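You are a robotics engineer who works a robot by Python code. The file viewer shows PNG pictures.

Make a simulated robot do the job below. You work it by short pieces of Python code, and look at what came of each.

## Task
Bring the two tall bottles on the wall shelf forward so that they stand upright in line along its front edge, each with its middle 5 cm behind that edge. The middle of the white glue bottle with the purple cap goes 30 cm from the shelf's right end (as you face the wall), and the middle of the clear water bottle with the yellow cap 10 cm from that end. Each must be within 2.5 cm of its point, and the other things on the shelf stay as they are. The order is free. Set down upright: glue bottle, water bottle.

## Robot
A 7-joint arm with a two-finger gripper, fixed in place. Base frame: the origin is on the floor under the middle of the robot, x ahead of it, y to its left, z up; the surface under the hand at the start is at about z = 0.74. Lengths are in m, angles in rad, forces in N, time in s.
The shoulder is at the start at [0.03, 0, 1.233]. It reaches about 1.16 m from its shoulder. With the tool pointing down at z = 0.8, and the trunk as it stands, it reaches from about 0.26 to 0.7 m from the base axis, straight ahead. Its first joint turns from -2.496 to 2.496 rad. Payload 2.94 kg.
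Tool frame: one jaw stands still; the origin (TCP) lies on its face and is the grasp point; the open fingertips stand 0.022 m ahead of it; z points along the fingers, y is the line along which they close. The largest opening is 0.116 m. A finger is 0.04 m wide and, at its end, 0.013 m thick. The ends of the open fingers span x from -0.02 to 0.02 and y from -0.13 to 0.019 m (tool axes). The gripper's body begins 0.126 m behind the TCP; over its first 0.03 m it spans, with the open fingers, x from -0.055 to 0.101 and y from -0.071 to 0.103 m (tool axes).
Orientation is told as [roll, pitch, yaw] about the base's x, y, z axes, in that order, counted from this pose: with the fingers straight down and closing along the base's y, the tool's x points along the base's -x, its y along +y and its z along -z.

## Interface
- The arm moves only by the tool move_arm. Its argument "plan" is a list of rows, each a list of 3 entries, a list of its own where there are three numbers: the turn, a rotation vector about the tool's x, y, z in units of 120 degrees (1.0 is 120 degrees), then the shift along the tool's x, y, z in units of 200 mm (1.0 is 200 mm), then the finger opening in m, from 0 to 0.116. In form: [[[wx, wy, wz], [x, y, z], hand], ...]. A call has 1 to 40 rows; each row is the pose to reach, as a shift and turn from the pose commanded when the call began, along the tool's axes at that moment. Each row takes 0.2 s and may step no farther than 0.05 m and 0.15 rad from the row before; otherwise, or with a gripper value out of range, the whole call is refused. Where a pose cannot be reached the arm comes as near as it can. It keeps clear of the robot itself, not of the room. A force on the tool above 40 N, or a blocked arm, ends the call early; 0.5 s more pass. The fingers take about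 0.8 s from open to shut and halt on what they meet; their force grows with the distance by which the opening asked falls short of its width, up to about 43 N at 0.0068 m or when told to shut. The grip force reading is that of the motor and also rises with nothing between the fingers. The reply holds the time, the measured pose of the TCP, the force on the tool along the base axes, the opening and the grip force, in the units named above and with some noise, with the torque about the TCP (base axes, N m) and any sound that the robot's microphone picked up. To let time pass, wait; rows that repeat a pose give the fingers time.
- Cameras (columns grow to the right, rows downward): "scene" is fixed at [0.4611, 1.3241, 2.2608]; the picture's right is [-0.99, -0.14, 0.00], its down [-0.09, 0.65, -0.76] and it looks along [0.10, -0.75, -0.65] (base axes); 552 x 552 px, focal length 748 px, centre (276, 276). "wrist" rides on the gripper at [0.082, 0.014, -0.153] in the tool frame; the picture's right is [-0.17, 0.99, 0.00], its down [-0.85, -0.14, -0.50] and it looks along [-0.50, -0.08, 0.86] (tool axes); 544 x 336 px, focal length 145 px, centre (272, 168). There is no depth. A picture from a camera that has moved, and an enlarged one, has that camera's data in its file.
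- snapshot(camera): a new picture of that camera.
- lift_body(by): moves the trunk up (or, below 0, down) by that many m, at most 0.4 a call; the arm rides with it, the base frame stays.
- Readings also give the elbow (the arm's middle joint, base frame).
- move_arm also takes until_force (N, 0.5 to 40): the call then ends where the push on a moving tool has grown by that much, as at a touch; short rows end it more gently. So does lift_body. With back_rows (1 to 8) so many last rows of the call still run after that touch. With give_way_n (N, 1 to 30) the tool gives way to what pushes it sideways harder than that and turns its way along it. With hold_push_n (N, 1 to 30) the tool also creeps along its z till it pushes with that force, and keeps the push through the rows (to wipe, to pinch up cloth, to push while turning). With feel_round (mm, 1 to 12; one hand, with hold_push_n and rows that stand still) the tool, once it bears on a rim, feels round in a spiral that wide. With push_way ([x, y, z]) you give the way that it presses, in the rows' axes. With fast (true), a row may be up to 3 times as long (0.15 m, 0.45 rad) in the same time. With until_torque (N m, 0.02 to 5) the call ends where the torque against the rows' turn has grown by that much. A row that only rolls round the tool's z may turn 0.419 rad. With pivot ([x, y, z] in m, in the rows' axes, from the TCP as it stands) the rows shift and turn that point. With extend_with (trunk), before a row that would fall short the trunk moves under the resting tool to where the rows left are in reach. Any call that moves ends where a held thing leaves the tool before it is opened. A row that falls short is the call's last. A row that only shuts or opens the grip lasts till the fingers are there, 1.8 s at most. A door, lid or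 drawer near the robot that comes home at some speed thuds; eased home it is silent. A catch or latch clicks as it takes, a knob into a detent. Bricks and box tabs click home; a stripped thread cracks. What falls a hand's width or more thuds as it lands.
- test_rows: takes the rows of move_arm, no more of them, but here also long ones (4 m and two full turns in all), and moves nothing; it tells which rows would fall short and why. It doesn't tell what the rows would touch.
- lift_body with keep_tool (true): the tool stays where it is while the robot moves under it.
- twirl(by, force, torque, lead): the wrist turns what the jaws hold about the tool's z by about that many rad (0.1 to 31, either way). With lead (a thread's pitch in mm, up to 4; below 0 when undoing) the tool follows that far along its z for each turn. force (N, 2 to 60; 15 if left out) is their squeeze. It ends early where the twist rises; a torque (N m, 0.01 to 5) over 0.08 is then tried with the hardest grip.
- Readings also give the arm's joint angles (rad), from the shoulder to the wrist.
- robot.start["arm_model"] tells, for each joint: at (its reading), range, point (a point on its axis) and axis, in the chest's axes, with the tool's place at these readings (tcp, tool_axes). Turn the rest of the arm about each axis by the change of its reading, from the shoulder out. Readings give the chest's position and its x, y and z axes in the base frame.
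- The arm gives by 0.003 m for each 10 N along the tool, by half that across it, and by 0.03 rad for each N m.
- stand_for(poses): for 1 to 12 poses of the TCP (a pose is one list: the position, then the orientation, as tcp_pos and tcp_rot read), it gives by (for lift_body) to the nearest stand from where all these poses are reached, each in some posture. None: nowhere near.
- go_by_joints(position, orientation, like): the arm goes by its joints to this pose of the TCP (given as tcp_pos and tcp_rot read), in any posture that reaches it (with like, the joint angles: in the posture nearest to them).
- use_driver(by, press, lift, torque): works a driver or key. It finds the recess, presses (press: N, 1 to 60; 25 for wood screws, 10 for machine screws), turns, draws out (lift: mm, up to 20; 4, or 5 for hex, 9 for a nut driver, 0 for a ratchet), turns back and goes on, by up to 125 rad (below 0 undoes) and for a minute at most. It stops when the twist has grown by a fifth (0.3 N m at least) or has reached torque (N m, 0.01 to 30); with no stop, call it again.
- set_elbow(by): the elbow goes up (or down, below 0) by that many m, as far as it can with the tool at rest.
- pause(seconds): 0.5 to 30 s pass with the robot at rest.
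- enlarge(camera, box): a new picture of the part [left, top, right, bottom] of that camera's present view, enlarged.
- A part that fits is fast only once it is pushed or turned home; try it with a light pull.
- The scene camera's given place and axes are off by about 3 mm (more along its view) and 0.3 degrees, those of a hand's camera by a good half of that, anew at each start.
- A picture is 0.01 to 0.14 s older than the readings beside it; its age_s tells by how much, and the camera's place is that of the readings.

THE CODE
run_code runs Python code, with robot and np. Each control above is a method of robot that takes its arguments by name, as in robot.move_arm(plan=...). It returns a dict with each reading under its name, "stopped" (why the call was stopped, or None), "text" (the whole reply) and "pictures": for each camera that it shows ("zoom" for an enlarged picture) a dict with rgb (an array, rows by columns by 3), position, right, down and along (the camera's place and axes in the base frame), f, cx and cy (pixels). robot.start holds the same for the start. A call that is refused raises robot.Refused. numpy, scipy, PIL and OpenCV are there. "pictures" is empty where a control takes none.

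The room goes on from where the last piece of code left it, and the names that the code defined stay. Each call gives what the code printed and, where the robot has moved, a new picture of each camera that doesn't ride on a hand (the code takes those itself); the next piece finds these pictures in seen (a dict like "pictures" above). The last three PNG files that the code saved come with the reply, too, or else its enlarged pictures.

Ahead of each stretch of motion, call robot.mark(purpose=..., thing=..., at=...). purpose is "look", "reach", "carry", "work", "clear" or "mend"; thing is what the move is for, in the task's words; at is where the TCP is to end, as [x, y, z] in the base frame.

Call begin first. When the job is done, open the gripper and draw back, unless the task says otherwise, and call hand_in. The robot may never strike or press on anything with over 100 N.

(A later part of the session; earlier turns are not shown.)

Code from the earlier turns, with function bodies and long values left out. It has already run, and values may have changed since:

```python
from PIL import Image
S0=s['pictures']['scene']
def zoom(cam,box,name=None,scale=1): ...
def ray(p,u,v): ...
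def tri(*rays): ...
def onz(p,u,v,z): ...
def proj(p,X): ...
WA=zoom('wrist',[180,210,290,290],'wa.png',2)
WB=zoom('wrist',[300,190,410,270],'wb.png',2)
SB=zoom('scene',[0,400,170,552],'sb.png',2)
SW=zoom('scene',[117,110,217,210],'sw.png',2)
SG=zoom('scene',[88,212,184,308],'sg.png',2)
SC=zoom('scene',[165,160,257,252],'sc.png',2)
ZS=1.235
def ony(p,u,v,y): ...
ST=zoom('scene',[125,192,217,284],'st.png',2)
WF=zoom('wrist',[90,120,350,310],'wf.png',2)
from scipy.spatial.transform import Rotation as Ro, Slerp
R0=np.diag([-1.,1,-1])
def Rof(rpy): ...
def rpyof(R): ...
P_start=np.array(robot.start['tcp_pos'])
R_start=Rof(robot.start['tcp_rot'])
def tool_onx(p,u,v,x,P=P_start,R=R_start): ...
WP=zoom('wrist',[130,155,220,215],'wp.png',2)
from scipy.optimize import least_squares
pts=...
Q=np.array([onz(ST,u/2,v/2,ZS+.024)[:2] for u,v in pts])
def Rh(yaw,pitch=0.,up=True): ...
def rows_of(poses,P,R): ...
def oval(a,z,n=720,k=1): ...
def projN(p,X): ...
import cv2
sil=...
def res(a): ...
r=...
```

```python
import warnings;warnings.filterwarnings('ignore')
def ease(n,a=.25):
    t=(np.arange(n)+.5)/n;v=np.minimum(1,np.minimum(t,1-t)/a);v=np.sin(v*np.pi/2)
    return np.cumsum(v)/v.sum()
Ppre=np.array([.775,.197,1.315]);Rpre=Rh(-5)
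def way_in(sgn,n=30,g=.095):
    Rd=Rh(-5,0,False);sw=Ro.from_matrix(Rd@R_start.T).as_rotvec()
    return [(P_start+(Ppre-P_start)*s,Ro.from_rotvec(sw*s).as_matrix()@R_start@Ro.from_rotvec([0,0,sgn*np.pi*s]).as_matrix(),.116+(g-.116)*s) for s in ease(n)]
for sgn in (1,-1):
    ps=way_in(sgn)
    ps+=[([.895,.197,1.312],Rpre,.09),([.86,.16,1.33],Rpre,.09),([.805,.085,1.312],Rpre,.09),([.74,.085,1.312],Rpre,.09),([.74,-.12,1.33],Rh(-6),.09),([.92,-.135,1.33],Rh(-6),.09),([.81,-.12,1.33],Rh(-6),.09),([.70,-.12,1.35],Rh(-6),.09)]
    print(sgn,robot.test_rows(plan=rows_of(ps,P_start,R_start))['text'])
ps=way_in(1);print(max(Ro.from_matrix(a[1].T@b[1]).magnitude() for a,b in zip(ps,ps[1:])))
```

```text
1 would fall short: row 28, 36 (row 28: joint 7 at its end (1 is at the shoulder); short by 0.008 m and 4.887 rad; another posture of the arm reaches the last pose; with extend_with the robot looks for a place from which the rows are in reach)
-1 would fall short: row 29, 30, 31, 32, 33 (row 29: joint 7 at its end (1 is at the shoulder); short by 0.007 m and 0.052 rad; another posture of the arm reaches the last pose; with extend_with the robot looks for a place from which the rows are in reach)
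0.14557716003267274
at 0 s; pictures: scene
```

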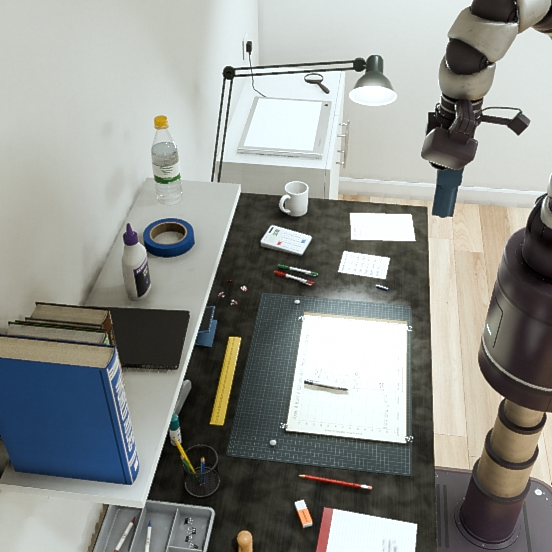

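```python
AM=robot.start['arm_model'];q0=np.array(AM['at']);RG=np.array(AM['range']);PT=np.array(AM['point']);AX=np.array(AM['axis'])
CH=np.array(robot.start['chest position'])
def fk(q,dz=0):
    R=np.eye(3);t=np.zeros(3);pts=[]
    for i in range(7):
        pts.append(R@PT[i]+t+CH+[0,0,dz])
        Ri=Ro.from_rotvec(AX[i]*(q[i]-q0[i])).as_matrix()
        t=t+R@(PT[i]-Ri@PT[i]);R=R@Ri
    return R@np.array(AM['tcp'])+t+CH+[0,0,dz],R@np.array(AM['tool_axes']).T,np.array(pts)
print(fk(q0)[:2])
SCL=np.linalg.norm(AX,axis=1)
def ik(P,R,qs,dz=0,w=1e-3):
    def f(q):
        p,r,_=fk(q,dz);return np.r_[p-P,.3*Ro.from_matrix(r@R.T).as_rotvec(),w*SCL*(q-qs)]
    r=least_squares(f,np.clip(qs,RG[:,0]+1e-4,RG[:,1]-1e-4),bounds=(RG[:,0],RG[:,1]))
    return r.x,np.linalg.norm(r.fun[:6])
keys=[([.775,.197,1.315],-5),([.895,.197,1.312],-5),([.805,.085,1.312],-10),([.74,.095,1.312],-10),([.78,-.08,1.33],-22),([.905,-.135,1.33],-22),([.80,-.12,1.33],-22),([.70,-.08,1.35],-22)]
for seed in ([-.35,.2,0,.4,2.5,.3,-.5],[-.35,.2,0,.4,-2.5,.3,.5],[-.35,.2,0,.4,.5,-.3,2.6],[-.35,.2,0,.4,-.5,-.3,-2.6]):
    q=np.array(seed);print('seed',seed)
    for P,yaw in keys:
        q[2]=0
        q,e=ik(np.array(P),Rh(yaw),q);print(q,round(e,4),fk(q)[2][3])
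```

```text
(array([0.3264, 0.2593, 1.5363]), array([[-1.    , -0.0009,  0.0007],
       [-0.0009,  1.    ,  0.0006],
       [-0.0007,  0.0006, -1.    ]]))
seed [-0.35, 0.2, 0, 0.4, 2.5, 0.3, -0.5]
[-0.9977  0.3639  0.6283  0.4148  2.8623  0.4675 -0.419 ] 0.0543 [0.3614 0.0748 1.4689]
[-0.7502  0.5512  0.3612  0.0899  2.8623  0.1199  0.3171] 0.0811 [0.3804 0.0987 1.3344]
[-0.132   0.6458  0.0347 -0.1273  2.1171 -0.0946  1.031 ] 0.0001 [0.3648 0.0235 1.2299]
[ 0.9599  0.6458 -0.6283 -0.0425  1.3293 -0.1464  1.4523] 0.003 [ 0.3206 -0.0123  1.2906]
[ 0.8558  0.6364 -0.4354 -0.0885  1.6601 -0.1197  1.1999] 0.0 [ 0.3396 -0.0743  1.2679]
[ 0.025   0.4987  0.1342  0.0275  1.1144 -0.0253  2.0078] 0.0246 [ 0.4194 -0.0787  1.3885]
[ 0.4812  0.3952 -0.2557  0.2027  0.7951 -0.1798  2.6207] 0.0 [ 0.4138 -0.0686  1.4991]
[ 0.2114  0.3376 -0.1614  0.3652  0.5641 -0.3093  2.965 ] 0.0 [ 0.4118 -0.006   1.5702]
seed [-0.35, 0.2, 0, 0.4, -2.5, 0.3, 0.5]
[-0.4724  0.4132 -0.087   0.4242 -2.4029  0.4611 -0.0931] 0.0 [0.3684 0.2163 1.4887]
[-0.4086  0.509  -0.0358  0.1734 -2.3714  0.2669 -0.5853] 0.032 [0.3889 0.1704 1.3774]
[-1.1785  0.581   0.4837  0.0776 -2.2681  0.1722 -0.6515] 0.0 [0.323  0.1679 1.3147]
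[-1.5719  0.6188  0.6283  0.0133 -1.5773  0.1649 -1.2597] 0.0098 [0.2677 0.1889 1.3045]
[-1.132   0.5739  0.5555  0.0081 -1.6657  0.1358 -1.321 ] 0.0 [0.3352 0.1219 1.3247]
[-0.0476  0.5367 -0.0149 -0.0914 -0.9019  0.1832 -2.3047] 0.0283 [0.4195 0.0222 1.3456]
[-0.7696  0.6458  0.4665 -0.24   -0.3293  0.2793 -2.6164] 0.0 [0.3443 0.0238 1.2653]
[-1.3261  0.6063  0.6283 -0.0045 -1.5531  0.1763 -1.3512] 0.0578 [0.3079 0.1308 1.3112]
seed [-0.35, 0.2, 0, 0.4, 0.5, -0.3, 2.6]
[-0.3506  0.4112  0.0329  0.223   0.6359 -0.2219  2.5915] 0.0 [0.415  0.1194 1.4922]
[-0.3705  0.5089  0.1328  0.0295  1.1753 -0.055   1.9608] 0.0368 [0.4175 0.0771 1.3771]
[ 0.1229  0.4168 -0.1916  0.1975  0.8022 -0.198   2.5612] 0.0 [0.4249 0.0402 1.48  ]
[-0.0446  0.3848 -0.1316  0.2977  0.634  -0.2808  2.8033] 0.0 [0.4182 0.0775 1.5197]
[ 0.0588  0.385   0.0028  0.2611  0.5131 -0.2319  2.73  ] 0.0 [ 0.4281 -0.0286  1.5228]
[ 0.0246  0.4986  0.1344  0.0277  1.1123 -0.0253  2.0098] 0.0246 [ 0.4194 -0.0786  1.3887]
[ 0.478   0.3952 -0.2535  0.2031  0.792  -0.18    2.6224] 0.0 [ 0.414  -0.0684  1.4993]
[ 0.21    0.3377 -0.1601  0.3653  0.5628 -0.3095  2.9645] 0.0 [ 0.4119 -0.0061  1.5702]
seed [-0.35, 0.2, 0, 0.4, -0.5, -0.3, -2.6]
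[ 0.1982  0.3252 -0.3783  0.2828  0.5025 -0.183  -3.002 ] 0.1046 [0.3811 0.0979 1.5532]
[-0.4079  0.5092 -0.0365  0.1729 -2.3694  0.2666 -0.5874] 0.032 [0.3889 0.1704 1.3772]
[-1.1781  0.581   0.4833  0.0773 -2.266   0.172  -0.6535] 0.0 [0.3231 0.168  1.3146]
[-1.5719  0.6188  0.6283  0.0133 -1.5773  0.1649 -1.2597] 0.0098 [0.2677 0.1889 1.3045]
[-1.132   0.5739  0.5555  0.0081 -1.6657  0.1358 -1.3211] 0.0 [0.3352 0.1219 1.3247]
[-0.0476  0.5367 -0.0149 -0.0914 -0.9019  0.1832 -2.3047] 0.0283 [0.4195 0.0222 1.3456]
[-0.7696  0.6458  0.4665 -0.24   -0.3293  0.2793 -2.6164] 0.0 [0.3443 0.0238 1.2653]
[-1.3261  0.6063  0.6283 -0.0045 -1.5531  0.1763 -1.3512] 0.0578 [0.3079 0.1308 1.3112]
at 0 s; pictures: none, as the robot has not moved
```

```python
N=np.round(SCL).astype(int);U=AX/SCL[:,None]
HP=[];u=-U[0];prev=PT[0]
for i in range(7):
    if N[i]==1:
        HP.append([PT[i]]);print(i,'off-axis',np.linalg.norm(np.cross(PT[i]-prev,u)),u@U[i])
    else:
        us=[Ro.from_rotvec(U[i]*q0[i]*k).apply(u) for k in range(N[i]+1)]
        A=np.column_stack([us[0],sum(us[1:N[i]])]);x,rs,_,_=np.linalg.lstsq(A,PT[i]-prev,rcond=None);print(i,x,rs)
        h=[prev+x[0]*us[0]]
        for k in range(1,N[i]):h.append(h[-1]+x[1]*us[k])
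        HP.append(h);u=us[-1]
    prev=PT[i]
def rod(u,a):
    K=np.array([[0,-u[2],u[1]],[u[2],0,-u[0]],[-u[1],u[0],0]]);return np.eye(3)+np.sin(a)*K+(1-np.cos(a))*K@K
def fk(q,dz=0):
    R=np.eye(3);t=np.zeros(3);pts=[]
    for i in range(7):
        Ri=rod(U[i],q[i]-q0[i])
        for h in HP[i]:
            last=R@h+t+CH+[0,0,dz]
            t=t+R@(h-Ri@h);R=R@Ri
        pts.append(last)
    return R@np.array(AM['tcp'])+t+CH+[0,0,dz],R@np.array(AM['tool_axes']).T,np.array(pts)
print(fk(np.zeros(7))[0])
for seed in ([-.35,.2,0,.4,-2.5,.3,.5],[-.35,.2,0,.4,.5,-.3,2.6]):
    q=np.array(seed);print('seed',seed)
    for P,yaw in keys:
        q[2]=0;q[0]=-np.arctan2(P[1]-.3*np.sin(np.radians(yaw)),P[0]-.3)
        q,e=ik(np.array(P),Rh(yaw),q);print(q,round(e,4),fk(q)[2][3])
```

```text
0 off-axis 0.0 -1.0
1 [0.0848 0.0683] [0.]
2 [0.0687 0.0676] [0.]
3 [0.0679 0.0683] [0.]
4 off-axis 8.421816451823637e-05 0.9999999445340815
5 [0.0609 0.0682] [0.]
6 off-axis 6.991701242169535e-05 0.9999999314376442
[ 0.0297 -0.0013  2.3912]
seed [-0.35, 0.2, 0, 0.4, -2.5, 0.3, 0.5]
[-0.442   0.2931 -0.1308  0.4859 -2.3693  0.4127 -0.0871] 0.0 [0.3612 0.2158 1.5137]
[-0.3763  0.3741 -0.0296  0.3401 -2.513   0.3325 -0.3465] 0.0 [0.4405 0.1779 1.4745]
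[-0.3036  0.2932 -0.0376  0.492  -2.583   0.4318 -0.1132] 0.0 [0.4028 0.1325 1.5153]
[-0.4028  0.2603 -0.0166  0.5603 -2.5368  0.4862 -0.0491] 0.0 [0.3677 0.1499 1.5282]
[-0.1112  0.2628 -0.017   0.5253 -2.6072  0.4469 -0.1074] 0.0 [0.4039 0.0479 1.5371]
[ 0.0242  0.3516 -0.0108  0.3613 -2.6797  0.3256 -0.2611] 0.0 [ 0.4676 -0.0056  1.4944]
[-0.0117  0.2739 -0.0214  0.504  -2.6953  0.4277 -0.1037] 0.0 [0.4154 0.0127 1.5324]
[-0.1532  0.2009 -0.0091  0.616  -2.5927  0.4996 -0.0272] 0.0 [0.3557 0.0528 1.5687]
seed [-0.35, 0.2, 0, 0.4, 0.5, -0.3, 2.6]
[-0.5319  0.2906  0.023   0.4914  0.6027 -0.4447  2.9458] 0.0 [0.3751 0.1914 1.5187]
[-0.4038  0.374  -0.0033  0.3405  0.6016 -0.334   2.7902] 0.0 [0.441  0.1769 1.4746]
[-0.322   0.2927 -0.0048  0.4929  0.5229 -0.4376  3.002 ] 0.0 [0.4046 0.1265 1.5159]
[-0.4243  0.2573  0.0669  0.5628  0.5035 -0.5056  3.002 ] 0.0 [0.3743 0.1285 1.5294]
[-0.1254  0.262   0.0169  0.5262  0.4972 -0.4535  3.001 ] 0.0 [0.4043 0.0401 1.5376]
[ 0.0177  0.3516 -0.0041  0.3615  0.4553 -0.3262  2.8783] 0.0 [ 0.4676 -0.006   1.4943]
[-0.0308  0.2733  0.0165  0.5049  0.406  -0.4335  3.002 ] 0.0 [0.4152 0.0048 1.5329]
[-0.1507  0.1976  0.073   0.6188  0.4492 -0.5206  3.002 ] 0.0 [0.3566 0.0255 1.5696]
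at 0 s; pictures: none, as the robot has not moved
```

```python
Ppre=np.array([.79,.195,1.318]);Rpre=Rh(-8)
qpre,e=ik(Ppre,Rpre,np.array([-.5,.3,0,.48,-2.4,.42,-.1]));print(qpre,e)
ss=ease(32,.22)
J=[fk(q0+(qpre-q0)*s) for s in ss]
for j in J[::3]:print(j[0],j[1][:,2])
print('turn',sum(Ro.from_matrix(a[1].T@b[1]).magnitude() for a,b in zip(J,J[1:])))
rv=Ro.from_matrix(Rpre@R_start.T).as_rotvec();an=np.linalg.norm(rv);print(rv,an)
tail=[([.895,.197,1.312],Rpre,.09),([.86,.16,1.33],Rpre,.09),([.80,.088,1.312],Rh(-14),.09),([.73,.10,1.312],Rh(-14),.09),([.74,-.08,1.33],Rh(-20),.09),([.905,-.135,1.33],Rh(-20),.09),([.80,-.12,1.33],Rh(-20),.09),([.68,-.08,1.35],Rh(-20),.09)]
for nm,Rs in [('joint',[j[1] for j in J]),('short',[Ro.from_rotvec(rv*s).as_matrix()@R_start for s in ss]),('long',[Ro.from_rotvec(rv/an*(an-2*np.pi)*s).as_matrix()@R_start for s in ss])]:
    ps=[(P_start+(Ppre-P_start)*s,R,.1) for s,R in zip(ss,Rs)]
    print(nm,robot.test_rows(plan=rows_of(ps+tail,P_start,R_start))['text'])
    q=q0.copy()
    for k,(P,R,g) in enumerate(ps):
        q,e=ik(P,R,q)
        if k%4==3:print('  ',q,round(e,4),R[:,2])
```

```text
[-0.5131  0.3033 -0.023   0.4627 -2.4115  0.4207 -0.2292] 1.0056630003295926e-06
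[0.3294 0.2571 1.5342] [ 0.0047 -0.0088 -1.    ]
[0.3699 0.2234 1.5088] [ 0.0585 -0.1448 -0.9877]
[0.4346 0.1576 1.4809] [ 0.144  -0.3895 -0.9097]
[0.4967 0.091  1.4748] [ 0.2308 -0.6228 -0.7476]
[0.5553 0.0423 1.4866] [ 0.3258 -0.7857 -0.5258]
[0.6135 0.0206 1.5038] [ 0.4404 -0.8522 -0.2825]
[0.6717 0.0284 1.5114] [ 0.5771 -0.8141 -0.0645]
[0.726  0.0619 1.4958] [ 0.7261 -0.6825  0.0838]
[0.7688 0.1124 1.4484] [ 0.8654 -0.4835  0.1313]
[0.7896 0.1648 1.3745] [ 0.96   -0.2695  0.076 ]
[0.7903 0.1931 1.322 ] [ 0.989  -0.1477  0.0059]
turn 3.250184887915703
[-2.1448  0.15    2.1511] 3.0413394252985184
joint would fall short: row 6, 7, 8, 9, 10, 11, 12, 13, 14, 15, 16, 17, 18, 19, 20, 21, 22, 23, 24, 25, 26, 27 (row 6: joint 6 at its end (1 is at the shoulder); short by 0.012 m and 0.07 rad; another posture of the arm reaches the last pose; with extend_with the robot looks for a place from which the rows are in reach)
   [-0.8263  0.0892  0.0131  0.2237 -0.1878  0.6799  0.7411] 0.0 [ 0.0585 -0.1448 -0.9877]
   [-0.7671  0.1569 -0.0934  0.2078 -0.3421  0.6807  0.6332] 0.009 [ 0.1729 -0.4728 -0.864 ]
   [-0.8873  0.241  -0.0689  0.2035 -0.7391  0.6807  0.4775] 0.0076 [ 0.2924 -0.7412 -0.6043]
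   [-0.8777  0.3107 -0.085   0.2235 -1.0266  0.6537  0.2783] 0.0 [ 0.4404 -0.8522 -0.2825]
   [-0.7859  0.3387 -0.1347  0.2935 -1.2517  0.5861  0.1444] 0.0 [ 0.6262 -0.7796 -0.0054]
   [-0.6506  0.3385 -0.1883  0.3769 -1.5353  0.5046  0.0385] 0.0 [ 0.8218 -0.5553  0.1278]
   [-0.4538  0.3166 -0.2439  0.4384 -1.9223  0.4157 -0.0647] 0.0 [ 0.96   -0.2695  0.076 ]
   [-0.3382  0.3036 -0.2651  0.4481 -2.1423  0.368  -0.1214] 0.0 [ 0.9903 -0.1392  0.    ]
short would fall short: row 4, 5, 6, 7, 8, 9, 10, 11, 12, 13, 14, 15, 16, 17, 18, 19, 20, 21, 22, 23, 24, 25, 26, 27, 28, 29, 30, 31, 32, 33, 34, 35, 36 (row 4: joint 6 at its end (1 is at the shoulder); short by 0.013 m and 0.087 rad; another posture of the arm reaches the last pose; with extend_with the robot looks for a place from which the rows are in reach)
   [-0.6941  0.0914 -0.0313  0.2236 -0.0463  0.6807  0.5535] 0.0086 [-0.0032 -0.1346 -0.9909]
   [-0.7198  0.1531 -0.0718  0.2058 -0.2639  0.6807  0.2173] 0.0233 [ 0.0609 -0.416  -0.9073]
   [-0.8496  0.2282 -0.0405  0.1844 -0.6344  0.6807 -0.1166] 0.0103 [ 0.2138 -0.6385 -0.7394]
   [-0.8632  0.2657 -0.0513  0.2236 -0.8772  0.6153 -0.3366] 0.0 [ 0.4237 -0.7395 -0.523 ]
   [-0.7881  0.2724 -0.1023  0.3098 -1.0887  0.5084 -0.3897] 0.0 [ 0.6484 -0.6989 -0.3019]
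   [-0.6485  0.2802 -0.1761  0.3895 -1.4102  0.4135 -0.3177] 0.0 [ 0.8427 -0.5248 -0.1203]
   [-0.4286  0.2941 -0.271   0.4371 -1.855   0.363  -0.1643] 0.0 [ 0.963  -0.269  -0.0182]
   [-0.3007  0.3025 -0.3119  0.4432 -2.089   0.3566 -0.1109] 0.0 [ 0.9903 -0.1392  0.    ]
long would fall short: row 30, 40 (row 30: joint 7 at its end (1 is at the shoulder); short by 0.009 m and 4.904 rad; another posture of the arm reaches the last pose; with extend_with the robot looks for a place from which the rows are in reach)
   [-0.7516  0.0365  0.0927  0.2806 -0.0929  0.6004  0.8372] 0.0 [ 0.0169  0.14   -0.99  ]
   [-0.5557  0.0016  0.1882  0.3716 -0.0607  0.4367  0.9659] 0.0 [ 0.1308  0.4239 -0.8962]
   [-0.3343 -0.0079  0.2945  0.4677 -0.0056  0.249   1.0302] 0.0 [ 0.332   0.6217 -0.7094]
   [-0.177   0.0199  0.4509  0.5544  0.042   0.0463  0.9947] 0.0 [ 0.5709  0.67   -0.4745]
   [-0.1341  0.0995  0.6283  0.6177 -0.3376 -0.1618  1.2695] 0.0 [ 0.7931  0.5576 -0.2452]
   [-0.3322  0.1839  0.6283  0.6075 -0.5081 -0.3639  1.726 ] 0.0 [ 0.9478  0.3102 -0.0737]
   [-0.7561  0.2325  0.6282  0.4985 -0.24   -0.4619  2.1957] 0.0 [ 1.      0.0032 -0.0002]
   [-0.9833  0.2648  0.6162  0.4132  0.0085 -0.4481  2.4169] 0.0 [ 0.9903 -0.1392  0.    ]
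at 0 s; pictures: scene
```

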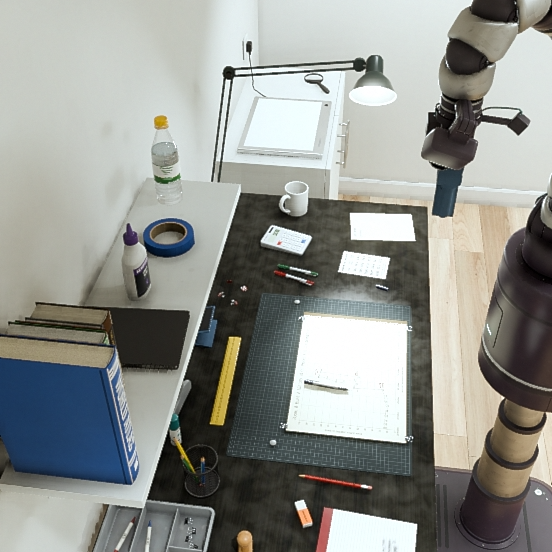

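```python
cands={}
for d in (.1,.18,.25):
  for mix in (0,1):
    n=34;ss=ease(n,.2)
    J=[fk(q0+(qpre-q0)*s-np.array([0,0,0,0,0,d,0])*np.sin(np.pi*s)) for s in ss]
    ps=[((P_start+(Ppre-P_start)*s)*(1-mix)+mix*j[0],j[1],.116-.016*s) for s,j in zip(ss,J)]
    cands[d,mix]=ps
    st=[Ro.from_matrix(a[1].T@b[1]).magnitude() for a,b in zip(ps,ps[1:])]
    print(d,mix,sum(st),max(st),sum(np.linalg.norm(a[0]-b[0]) for a,b in zip(ps,ps[1:])),robot.test_rows(plan=rows_of(ps+[tail[i] for i in (0,2,3,4,5,7)],P_start,R_start))['text'])
```

```text
0.1 0 3.267160621014353 0.12552521689321666 0.512683490943167 every row is in reach
0.1 1 3.267160621014353 0.12552521689321666 0.6445834090542086 every row is in reach
0.18 0 3.362873018214021 0.12832209206403 0.512683490943167 every row is in reach
0.18 1 3.362873018214021 0.12832209206403 0.584790263621792 every row is in reach
0.25 0 3.4997366921972013 0.1310173112180722 0.512683490943167 every row is in reach
0.25 1 3.4997366921972013 0.1310173112180722 0.5811628355208063 every row is in reach
at 0 s; pictures: scene
```

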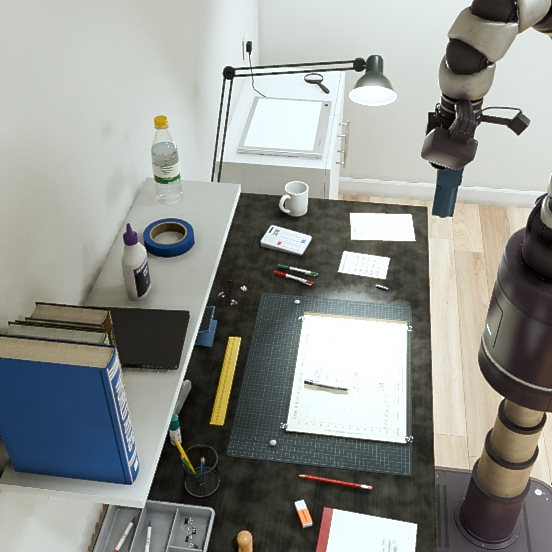

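```python
ps=cands[.1,0]
import itertools
hand=np.array([[x,y,z] for x in(-.02,.02) for y in(-.135,-.06,.02) for z in(.022,-.06)]+[[x,y,z] for x in(-.06,.115) for y in(-.075,.11) for z in(-.126,-.2)])
def dbox(X,lo,hi):return np.linalg.norm(np.maximum(0,np.maximum(np.array(lo)-X,X-np.array(hi))),axis=1).min()
obst=dict(shelf=([.754,-.19,1.21],[1,.71,1.25]),books=([.77,.45,1.23],[1,.7,1.58]),glue=([.87,.19,1.23],[.92,.27,1.42]))
cl={k:min(dbox(P+hand@R.T,*b) for P,R,g in ps) for k,b in obst.items()};print(cl)
assert min(cl.values())>.03
CMD=[P_start.copy(),R_start.copy()]
def go(ps,**kw):
    global last
    r=robot.move_arm(plan=rows_of(ps,*CMD),**kw);last=r
    if r['stopped']: CMD[:]=[np.array(r['tcp_pos']),Rof(r['tcp_rot'])]
    else: CMD[:]=[np.array(ps[-1][0],float),ps[-1][1]]
    print(r['text']);print('stopped',r['stopped'],'err',np.array(r['tcp_pos'])-ps[-1][0],Ro.from_matrix(Rof(r['tcp_rot'])@ps[-1][1].T).as_rotvec())
    return r
robot.mark(purpose='reach',thing='white glue bottle',at=[float(v) for v in Ppre])
r=go(ps)
W1=robot.snapshot(camera='wrist')['pictures']['wrist']
Image.fromarray(W1['rgb']).resize((1632,1008),Image.LANCZOS).save('w1.png')
c=proj(W1,[.893,.231,1.33]);print(c)
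W1z=zoom('wrist',[int(c[0]-110),int(c[1]-68),int(c[0]+110),int(c[1]+68)],'w1z.png',2)
```

```text
{'shelf': np.float64(0.0479999615688802), 'books': np.float64(0.1089016723257934), 'glue': np.float64(0.04986377620981519)}
t: 8.0
tcp_pos: [0.7887, 0.1949, 1.3228]
tcp_rot: [-1.97, 1.566, 1.033]
force: [-0.5, -0.2, 0.9]
torque: [-0.01, 0.03, 0.01]
finger_gap: 0.1001
grip_force: 0.1
joint angles: [-0.122, 0.284, -0.52, 0.415, -1.834, 0.302, -0.103]
elbow: [0.3238, 0.2402, 1.4827]
joints allow a turn about the tool's z of: [3.142, -2.793]
trunk travel left (down, up): [-0.411, 0.079]
chest position: [0.0029, 0.0016, 1.3171]
chest axes: [[1.0, 0.0, -0.0018], [0.0, 1.0, -0.001], [0.0018, 0.001, 1.0]]
stopped None err [-0.0013 -0.0001  0.0048] [ 0.0041 -0.0025  0.001 ]
[244.591  136.8194]
at 8 s; pictures: scene, w1.png, w1z.png
```

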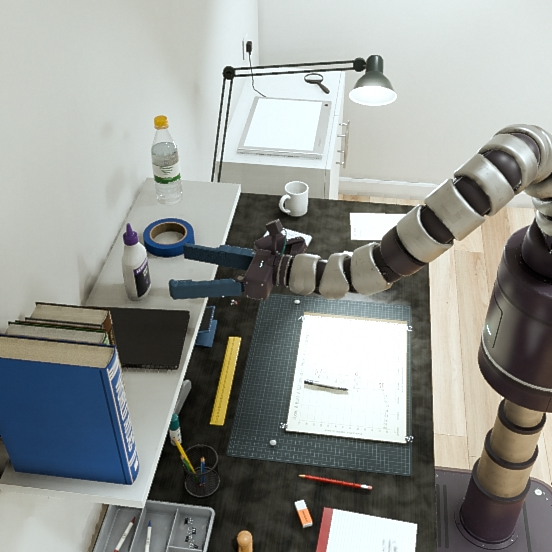

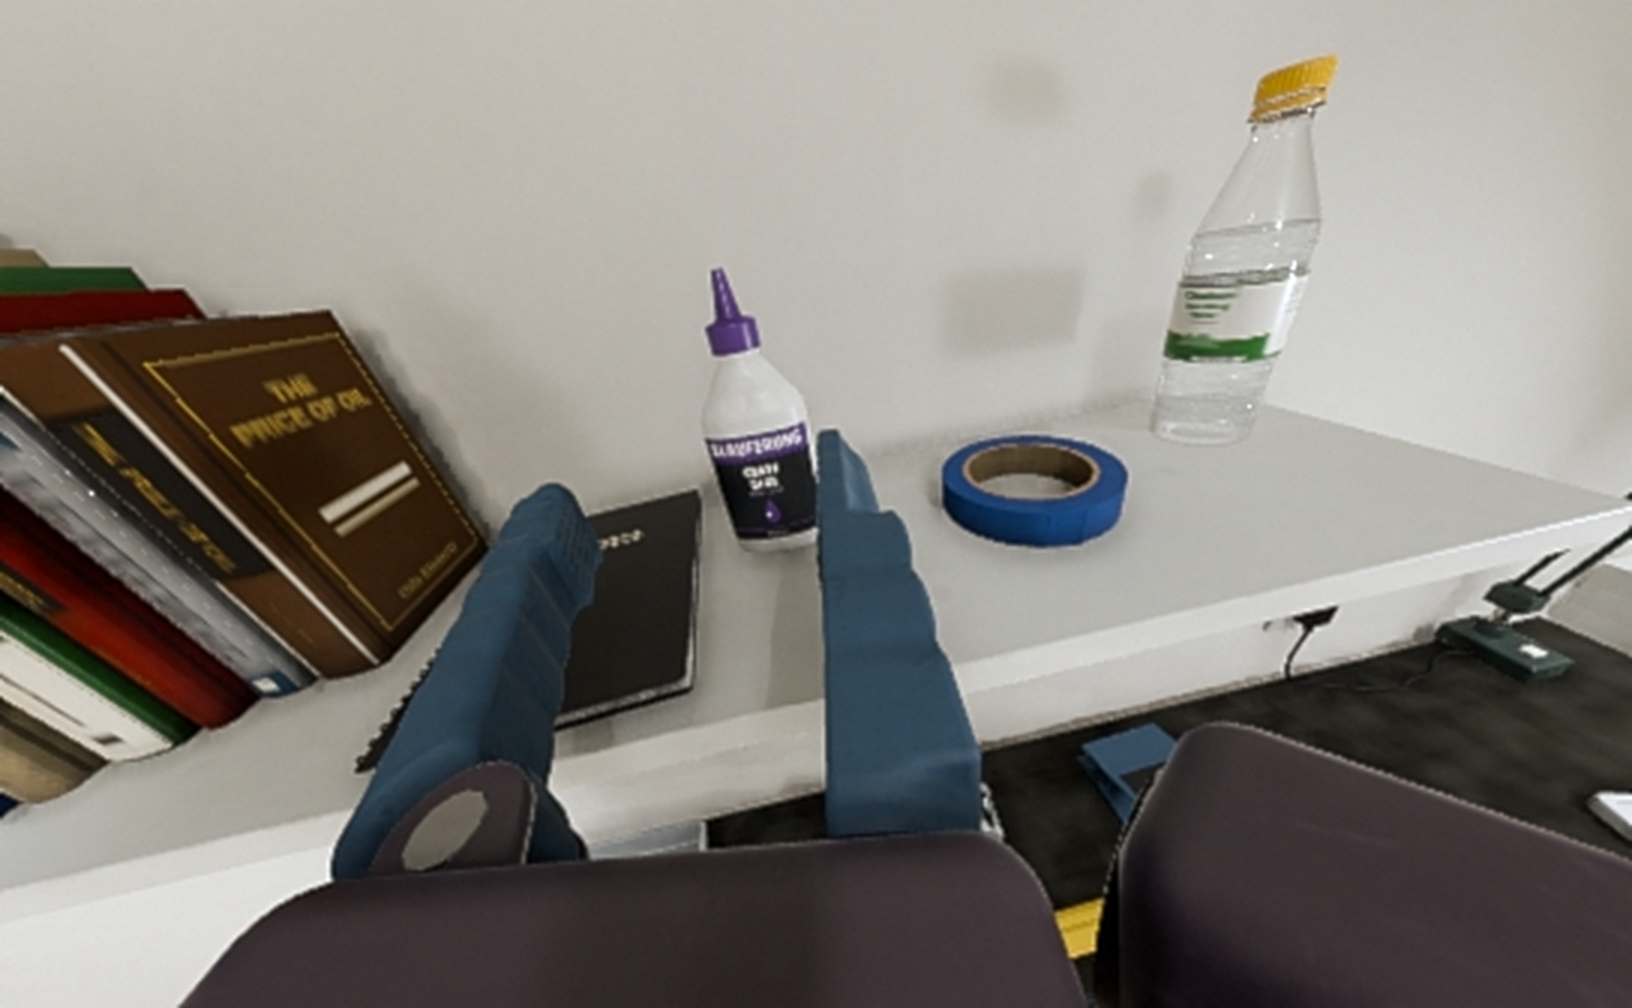

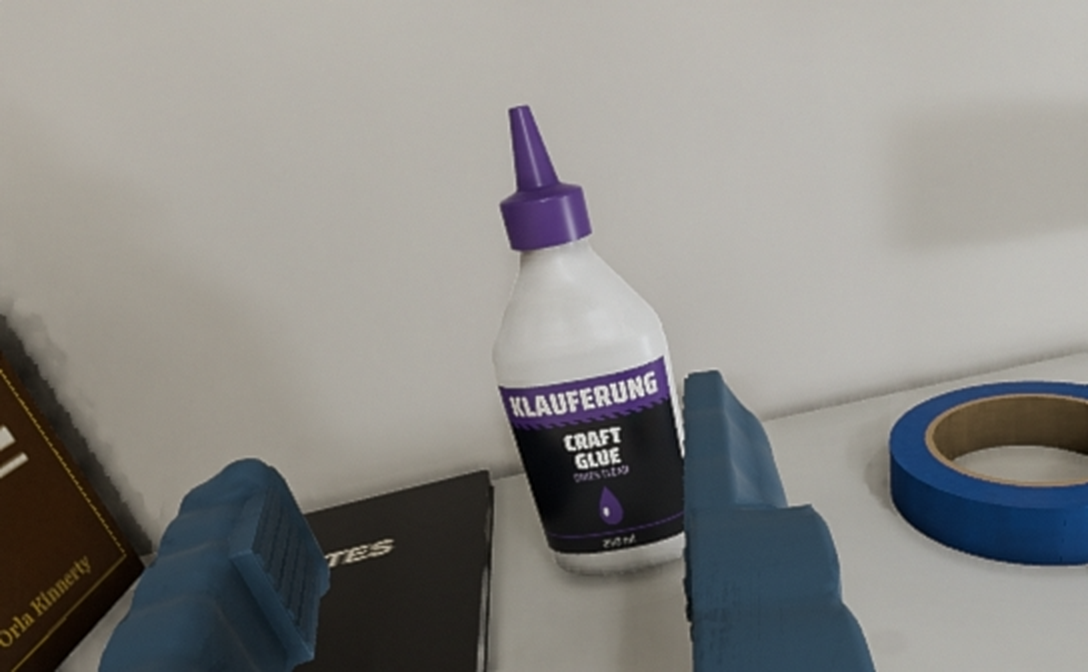

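```python
print('tip',tri(ray(SG,463/2,140/2),ray(W1z,519/2,107/2)))
print('label TL',tri(ray(SG,520/2,662/2),ray(W1z,499/2,387/2)))
print('label BL',tri(ray(SG,573/2,986/2),ray(W1z,550/2,547/2)))
print('drop',tri(ray(SG,678/2,806/2),ray(W1z,606/2,511/2)))
W1b=zoom('wrist',[330,10,544,185],'w1b.png',2)
W1c=zoom('wrist',[454,135,544,191],'w1c.png',2)
SH1=zoom('scene',[160,200,290,330],'sh1.png',2)
```

```text
tip (array([0.8973, 0.2216, 1.402 ]), [0.0016979837798434068, 0.0016979837798434115])
label TL (array([0.8901, 0.2533, 1.3158]), [0.0020532857619871966, 0.0020532857619871185])
label BL (array([0.8906, 0.2538, 1.2425]), [0.0030725260780816764, 0.00307252607808184])
drop (array([0.8766, 0.2262, 1.262 ]), [0.002775344414179991, 0.0027753444141803206])
at 8 s; pictures: w1b.png, w1c.png, sh1.png
```

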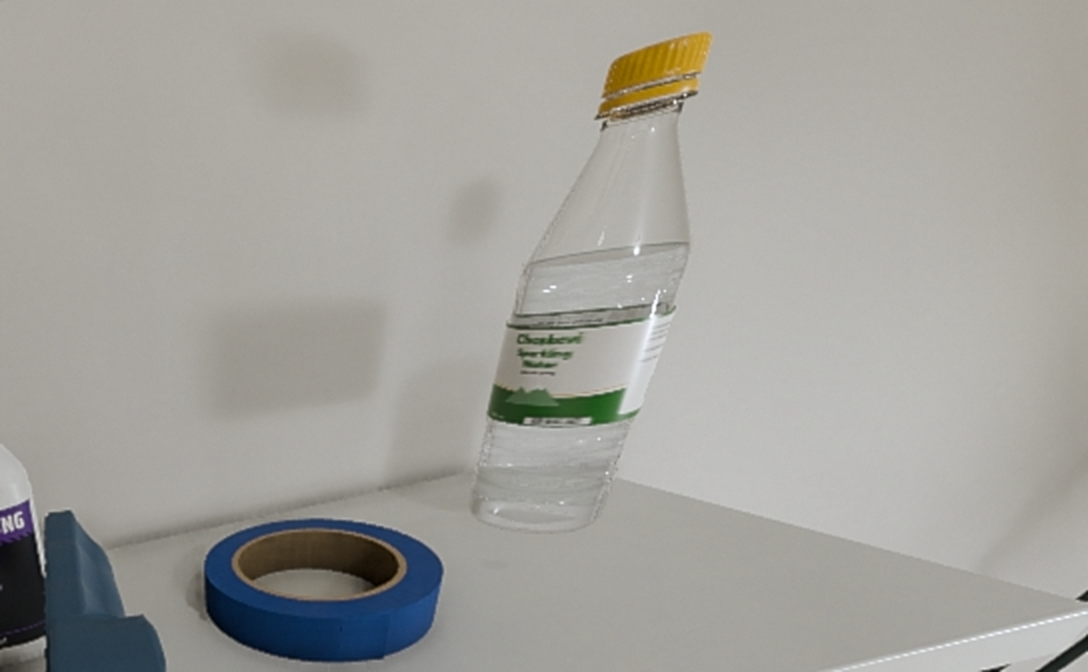

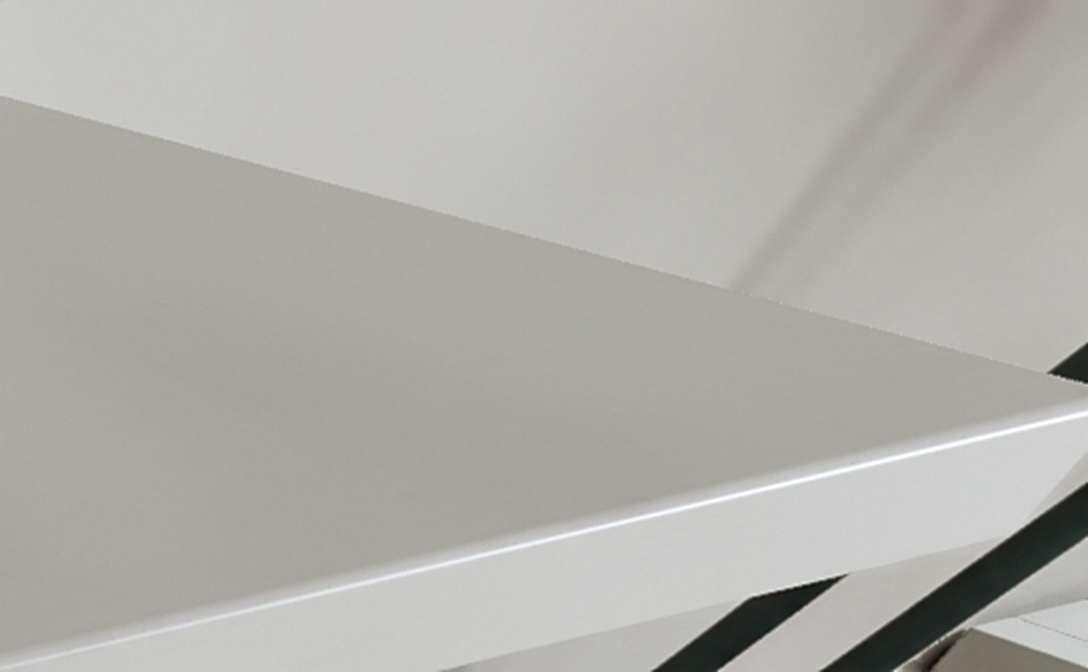

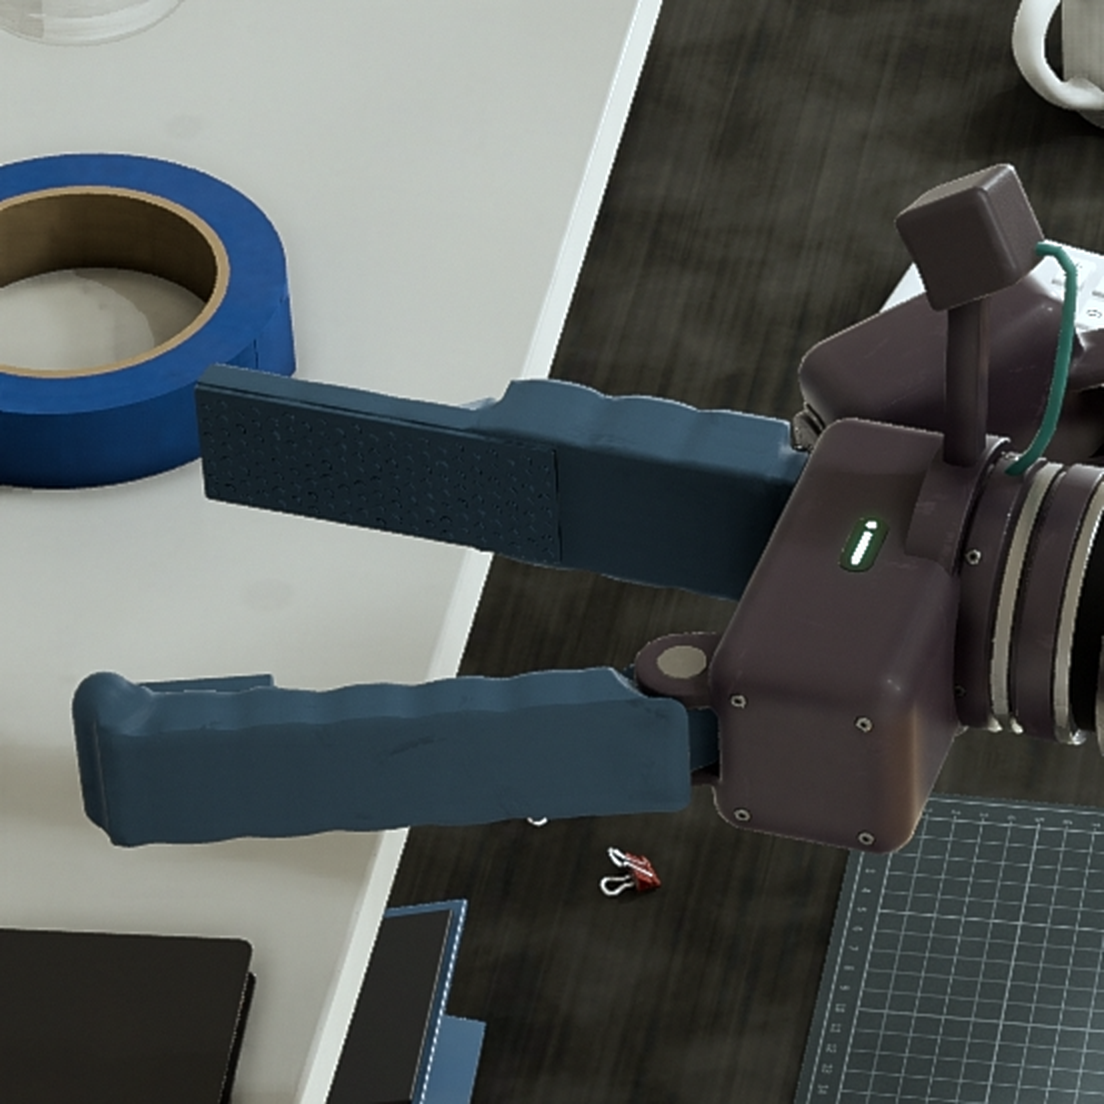

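```python
P1=np.array(last['tcp_pos']);R1=Rof(last['tcp_rot'])
obs={'RF':[('s',SC,903,291),('0',WA,190,147)],'LF':[('s',SB,922,771),('0',WB,845,121)],'LFb':[('s',SB,930,820),('0',WB,820,93)],
'tape':[('s',ST,521,492),('0',WA,659,264),('1',W1b,319,562)],
'tapeend':[('s',ST,779,577),('0',WA,638,208),('1',W1b,341,619)],
'spot':[('s',ST,682,272),('0',WA,496,242),('1',W1b,492,551)],
'tip':[('s',SG,463,140),('1',W1z,519,107)],'TL':[('s',SG,520,662),('1',W1z,499,387)],'BL':[('s',SG,573,986),('1',W1z,550,547)],'drop':[('s',SG,678,806),('1',W1z,606,511)],
'wlevel':[('s',SW,522,425),('0',WA,342,548),('1',W1b,606,254)],'wcap':[('s',SW,483,90),('1',W1b,660,49)],
'mount':[('s',SW,535,738),('1',W1b,520,389)],
'ftip':[('s',SH1,196,385),('1',W1z,685,376)],
'nb':[('s',SH1,251,941),('1',W1,686*2/3,679*2/3)],
'lampelbow':[('s',S0,457,145),('0',WF,135,490)]}
def corr(p,dp,dr):
    M=Ro.from_rotvec(dr).as_matrix();q=dict(p);q['position']=p['position']+dp
    for k in('right','down','along'):q[k]=M@p[k]
    return q
def camc(kind,p,x):
    if kind=='s':return corr(p,x[0:3],x[3:6])
    R={'0':R_start,'1':R1}[kind];o={'0':12,'1':15}[kind]
    return corr(p,R@x[6:9],R@x[9:12]+x[o:o+3])
names=list(obs)
X0=np.array([tri(*[ray(p,u/2,v/2) for k,p,u,v in obs[n]])[0] for n in names])
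sig=np.r_[[.004]*3,[.005]*3,[.002]*3,[.003]*3,[.002]*6]
def f(x):
    r=list(x[:18]/sig);X=x[18:].reshape(-1,3)
    for n,Xn in zip(names,X):
        for k,p,u,v in obs[n]:
            r+=list((proj(camc(k,p,x),Xn)-[u/2,v/2])/(1.2 if p['f']>300 and p is not S0 else .6))
    r.append((X[0,2]-X[1,2])/.001)
    r.append(((R1.T@(X[names.index('ftip')]-P1))[0]-.02)/.002)
    return np.array(r)
B=least_squares(f,np.r_[np.zeros(18),X0.ravel()],loss='soft_l1',x_scale=.003);xb=B.x
print(xb[:18],B.cost)
for n,X in zip(names,xb[18:].reshape(-1,3)):print(n,X,R1.T@(X-P1))
cs=lambda p:corr(p,xb[0:3],xb[3:6])
cw=lambda p,R:corr(p,R@xb[6:9],R@xb[9:12])
for n,(u,v,x) in dict(f1=(196,385,.02),f2=(555,450,.02),f3=(206,497,-.02),f4=(561,563,-.02),pad_rear=(272,676,.017),pad_front=(143,684,.017),mtip=(100,673,.02),mend=(74,705,.02),bolt=(682,661,.025)).items():
    print(n,tool_onx(cs(SH1),u/2,v/2,x,P1,R1))
for u,v,x in[(262,490,.017),(252,550,.017),(323,570,-.017),(316,652,-.017)]:print('w',tool_onx(cw(W1z,R1),u/2,v/2,x,P1,R1))
for u,v,x in[(521,185,.017),(500,322,.017),(659,400,-.017),(657,565,-.017)]:print('w0',tool_onx(cw(WP,R_start),u/2,v/2,x))
```

```text
[ 0.0011 -0.0024  0.0006 -0.0014 -0.0023  0.003   0.0025 -0.001  -0.0003
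 -0.0004 -0.0006  0.0002  0.     -0.0002 -0.0002 -0.      0.     -0.0002] 28.30566819987165
RF [ 0.7652 -0.196   1.2326] [-0.0886  0.3908  0.0306]
LF [0.7632 0.6985 1.2324] [-0.0924 -0.4948 -0.095 ]
LFb [0.7634 0.6994 1.2125] [-0.1123 -0.4957 -0.095 ]
tape [0.883  0.0475 1.2539] [-0.0685  0.1333  0.1137]
tapeend [0.8295 0.0682 1.2554] [-0.0669  0.1202  0.0578]
spot [ 0.8774 -0.0496  1.2349] [-0.0871  0.2303  0.1215]
tip [0.9028 0.2222 1.4053] [ 0.0821 -0.0432  0.1094]
TL [0.8952 0.2537 1.3186] [-0.0047 -0.0729  0.0974]
BL [0.8952 0.2541 1.2447] [-0.0786 -0.073   0.0971]
drop [0.8816 0.2261 1.264 ] [-0.0591 -0.0435  0.0876]
wlevel [ 0.9219 -0.1148  1.3701] [0.0482 0.2881 0.1748]
wcap [ 0.923  -0.1154  1.4463] [0.1244 0.2883 0.1761]
mount [ 0.9173 -0.0823  1.3132] [-0.0088  0.2569  0.1656]
ftip [0.8083 0.1918 1.34  ] [0.0171 0.0003 0.0198]
nb [0.7834 0.2758 1.2427] [-0.0804 -0.079  -0.0166]
lampelbow [ 0.899  -0.754   1.2557] [-0.0635  0.9248  0.2402]
f1 [ 0.02   -0.003   0.0183]
f2 [ 0.02  -0.003 -0.07 ]
f3 [-0.02   0.004  0.022]
f4 [-0.02    0.004  -0.0673]
pad_rear [ 0.017  -0.0926 -0.0343]
pad_front [ 0.017  -0.103  -0.0078]
mtip [ 0.02   -0.1053  0.0011]
mend [ 0.02   -0.1169  0.0026]
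bolt [ 0.025  -0.0716 -0.1231]
w [ 0.017  -0.0986 -0.0102]
w [ 0.017  -0.086  -0.0374]
w [-0.017  -0.1061  0.0061]
w [-0.017  -0.0918 -0.0289]
w0 [ 0.017  -0.1118 -0.0114]
w0 [ 0.017  -0.0968 -0.0382]
w0 [-0.017  -0.1179 -0.0034]
w0 [-0.017  -0.102  -0.0327]
at 8 s; pictures: none, as the robot has not moved
```

```python
ZS=1.2335
cSG=cs(SG);cW=cw(W1z,R1)
silw=[(494,360),(499,387),(524,467),(549,545),(668,340),(677,395),(580,573),(620,573),(660,566)]
def res(a):
    r=[]
    for p,S,wt in((cSG,sil,1),(cW,silw,2)):
        H=np.vstack([projN(p,oval(a,ZS+.003)),projN(p,oval(a,ZS+.098))])*2
        h=cv2.convexHull(H.astype(np.float32))
        r+=[wt*cv2.pointPolygonTest(h,(float(u),float(v)),True) for u,v in S]
    return np.array(r)
r=least_squares(res,[.902,.222,.034,.021,-.18,2.5],diff_step=1e-4,x_scale=[.01,.01,.01,.01,.3,1]);print(r.x,np.degrees(r.x[4]),r.fun)
def dist_axis(p,u,v,c):
    o,d=ray(p,u/2,v/2);n=np.array([-d[1],d[0]]);n/=np.linalg.norm(n);return (o[:2]-c)@n
print([dist_axis(cW,u,v,np.array([.9028,.2222])) for u,v in silw[:6]])
cWt=np.array([.9222,-.115])
print('water radius',[dist_axis(cs(SW),u,v,cWt) for u,v in[(383,570),(408,760),(690,540),(709,730)]],[dist_axis(cw(W1b,R1),u,v,cWt) for u,v in[(507,324),(488,412),(676,307),(640,412)]])
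print(last['text'])
```

```text
[ 0.9026  0.222   0.0334  0.0229 -0.0601  2.3448] -3.4438404008394103 [  1.6703   0.5225   2.6502  -2.3858  -6.2324  -6.443   -6.8224  -2.4486
   1.3342   1.8893   4.057    2.3578  -0.2565  -0.9932   9.6606   2.735
   1.617    1.7175  -1.2719   1.2151  -0.9258  -6.7225 -10.6398]
[np.float64(0.031386630309243296), np.float64(0.032627145806082884), np.float64(0.03281324201472243), np.float64(0.032770827178037), np.float64(-0.03385831860193633), np.float64(-0.03337589984025037)]
water radius [np.float64(0.03226406407545946), np.float64(0.03214837075541476), np.float64(-0.03179501517667217), np.float64(-0.03178857590614747)] [np.float64(0.03238920974171578), np.float64(0.032193974459635406), np.float64(-0.031939567916472206), np.float64(-0.03229037950360578)]
t: 8.0
tcp_pos: [0.7887, 0.1949, 1.3228]
tcp_rot: [-1.97, 1.566, 1.033]
force: [-0.5, -0.2, 0.9]
torque: [-0.01, 0.03, 0.01]
finger_gap: 0.1001
grip_force: 0.1
joint angles: [-0.122, 0.284, -0.52, 0.415, -1.834, 0.302, -0.103]
elbow: [0.3238, 0.2402, 1.4827]
joints allow a turn about the tool's z of: [3.142, -2.793]
trunk travel left (down, up): [-0.411, 0.079]
chest position: [0.0029, 0.0016, 1.3171]
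chest axes: [[1.0, 0.0, -0.0018], [0.0, 1.0, -0.001], [0.0018, 0.001, 1.0]]
at 8 s; pictures: none, as the robot has not moved
```

```python
from scipy.special import comb
def bez(ctrl,Ra,Rb,ga,gb,n,a=.3,gfrac=1.):
    ctrl=np.array(ctrl,float);m=len(ctrl)-1;t=np.linspace(0,1,400)
    C=sum(comb(m,k)*((1-t)**(m-k)*t**k)[:,None]*ctrl[k] for k in range(m+1))
    L=np.r_[0,np.cumsum(np.linalg.norm(np.diff(C,axis=0),axis=1))];L/=L[-1]
    rv=Ro.from_matrix(Rb@Ra.T).as_rotvec()
    return [(np.array([np.interp(s,L,C[:,i]) for i in range(3)]),Ro.from_rotvec(rv*s).as_matrix()@Ra,ga+(gb-ga)*min(1,s/gfrac)) for s in ease(n,a)]
def here():
    CMD[:]=[np.array(last['tcp_pos']),Rof(last['tcp_rot'])];return CMD
P,R=here()
Rg=Rh(-13);Cg=np.array([.9027,.2218,1.311])
Pg=Cg+.008*Rg[:,2]+.034*Rg[:,1];print(Pg)
ps=bez([P,Pg-.07*Rg[:,2]+.012*Rg[:,1],Pg-.015*Rg[:,2]+.009*Rg[:,1],Pg],R,Rg,.1,.09,10)
for p,Rr,g in ps:print(Rr.T@(Cg-p),g)
t=robot.test_rows(plan=rows_of(ps+tail[1:],P,R))['text'];print(t)
assert 'every row' in t
robot.mark(purpose='reach',thing='white glue bottle',at=[float(v) for v in Pg])
r=go(ps)
W2=zoom('wrist',[100,60,380,260],'w2.png',2)
S2=zoom('scene',[90,205,210,325],'s2.png',2)
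```

```text
[0.9028 0.1869 1.311 ]
[-0.0112 -0.0425  0.1054] 0.09967086875603151
[-0.0088 -0.0429  0.0949] 0.09877166547515126
[-0.0062 -0.0432  0.0805] 0.0975433309503025
[-0.0041 -0.0434  0.0654] 0.09627166547515126
[-0.0024 -0.0432  0.0504] 0.095
[-0.0013 -0.0424  0.0352] 0.09372833452484876
[-0.0005 -0.041   0.0202] 0.0924566690496975
[-0.0001 -0.0387  0.0058] 0.09122833452484874
[-0.     -0.0357 -0.0045] 0.09032913124396849
[-0.    -0.034 -0.008] 0.09
every row is in reach
t: 10.3
tcp_pos: [0.9033, 0.1872, 1.3099]
tcp_rot: [1.481, 1.565, -1.885]
force: [-0.2, 0.7, 0.3]
torque: [0.01, 0.02, -0.02]
finger_gap: 0.0908
grip_force: 0.1
joint angles: [-0.052, 0.403, -0.33, 0.262, -1.941, 0.323, -0.628]
elbow: [0.4347, 0.1911, 1.4493]
joints allow a turn about the tool's z of: [4.189, -2.443]
trunk travel left (down, up): [-0.411, 0.079]
chest position: [0.0027, 0.001, 1.3165]
chest axes: [[1.0, 0.0, -0.0023], [0.0, 1.0, -0.0009], [0.0023, 0.0009, 1.0]]
stopped None err [ 0.0005  0.0003 -0.0011] [-0.0055  0.0018  0.0025]
at 10 s; pictures: scene, w2.png, s2.png
```

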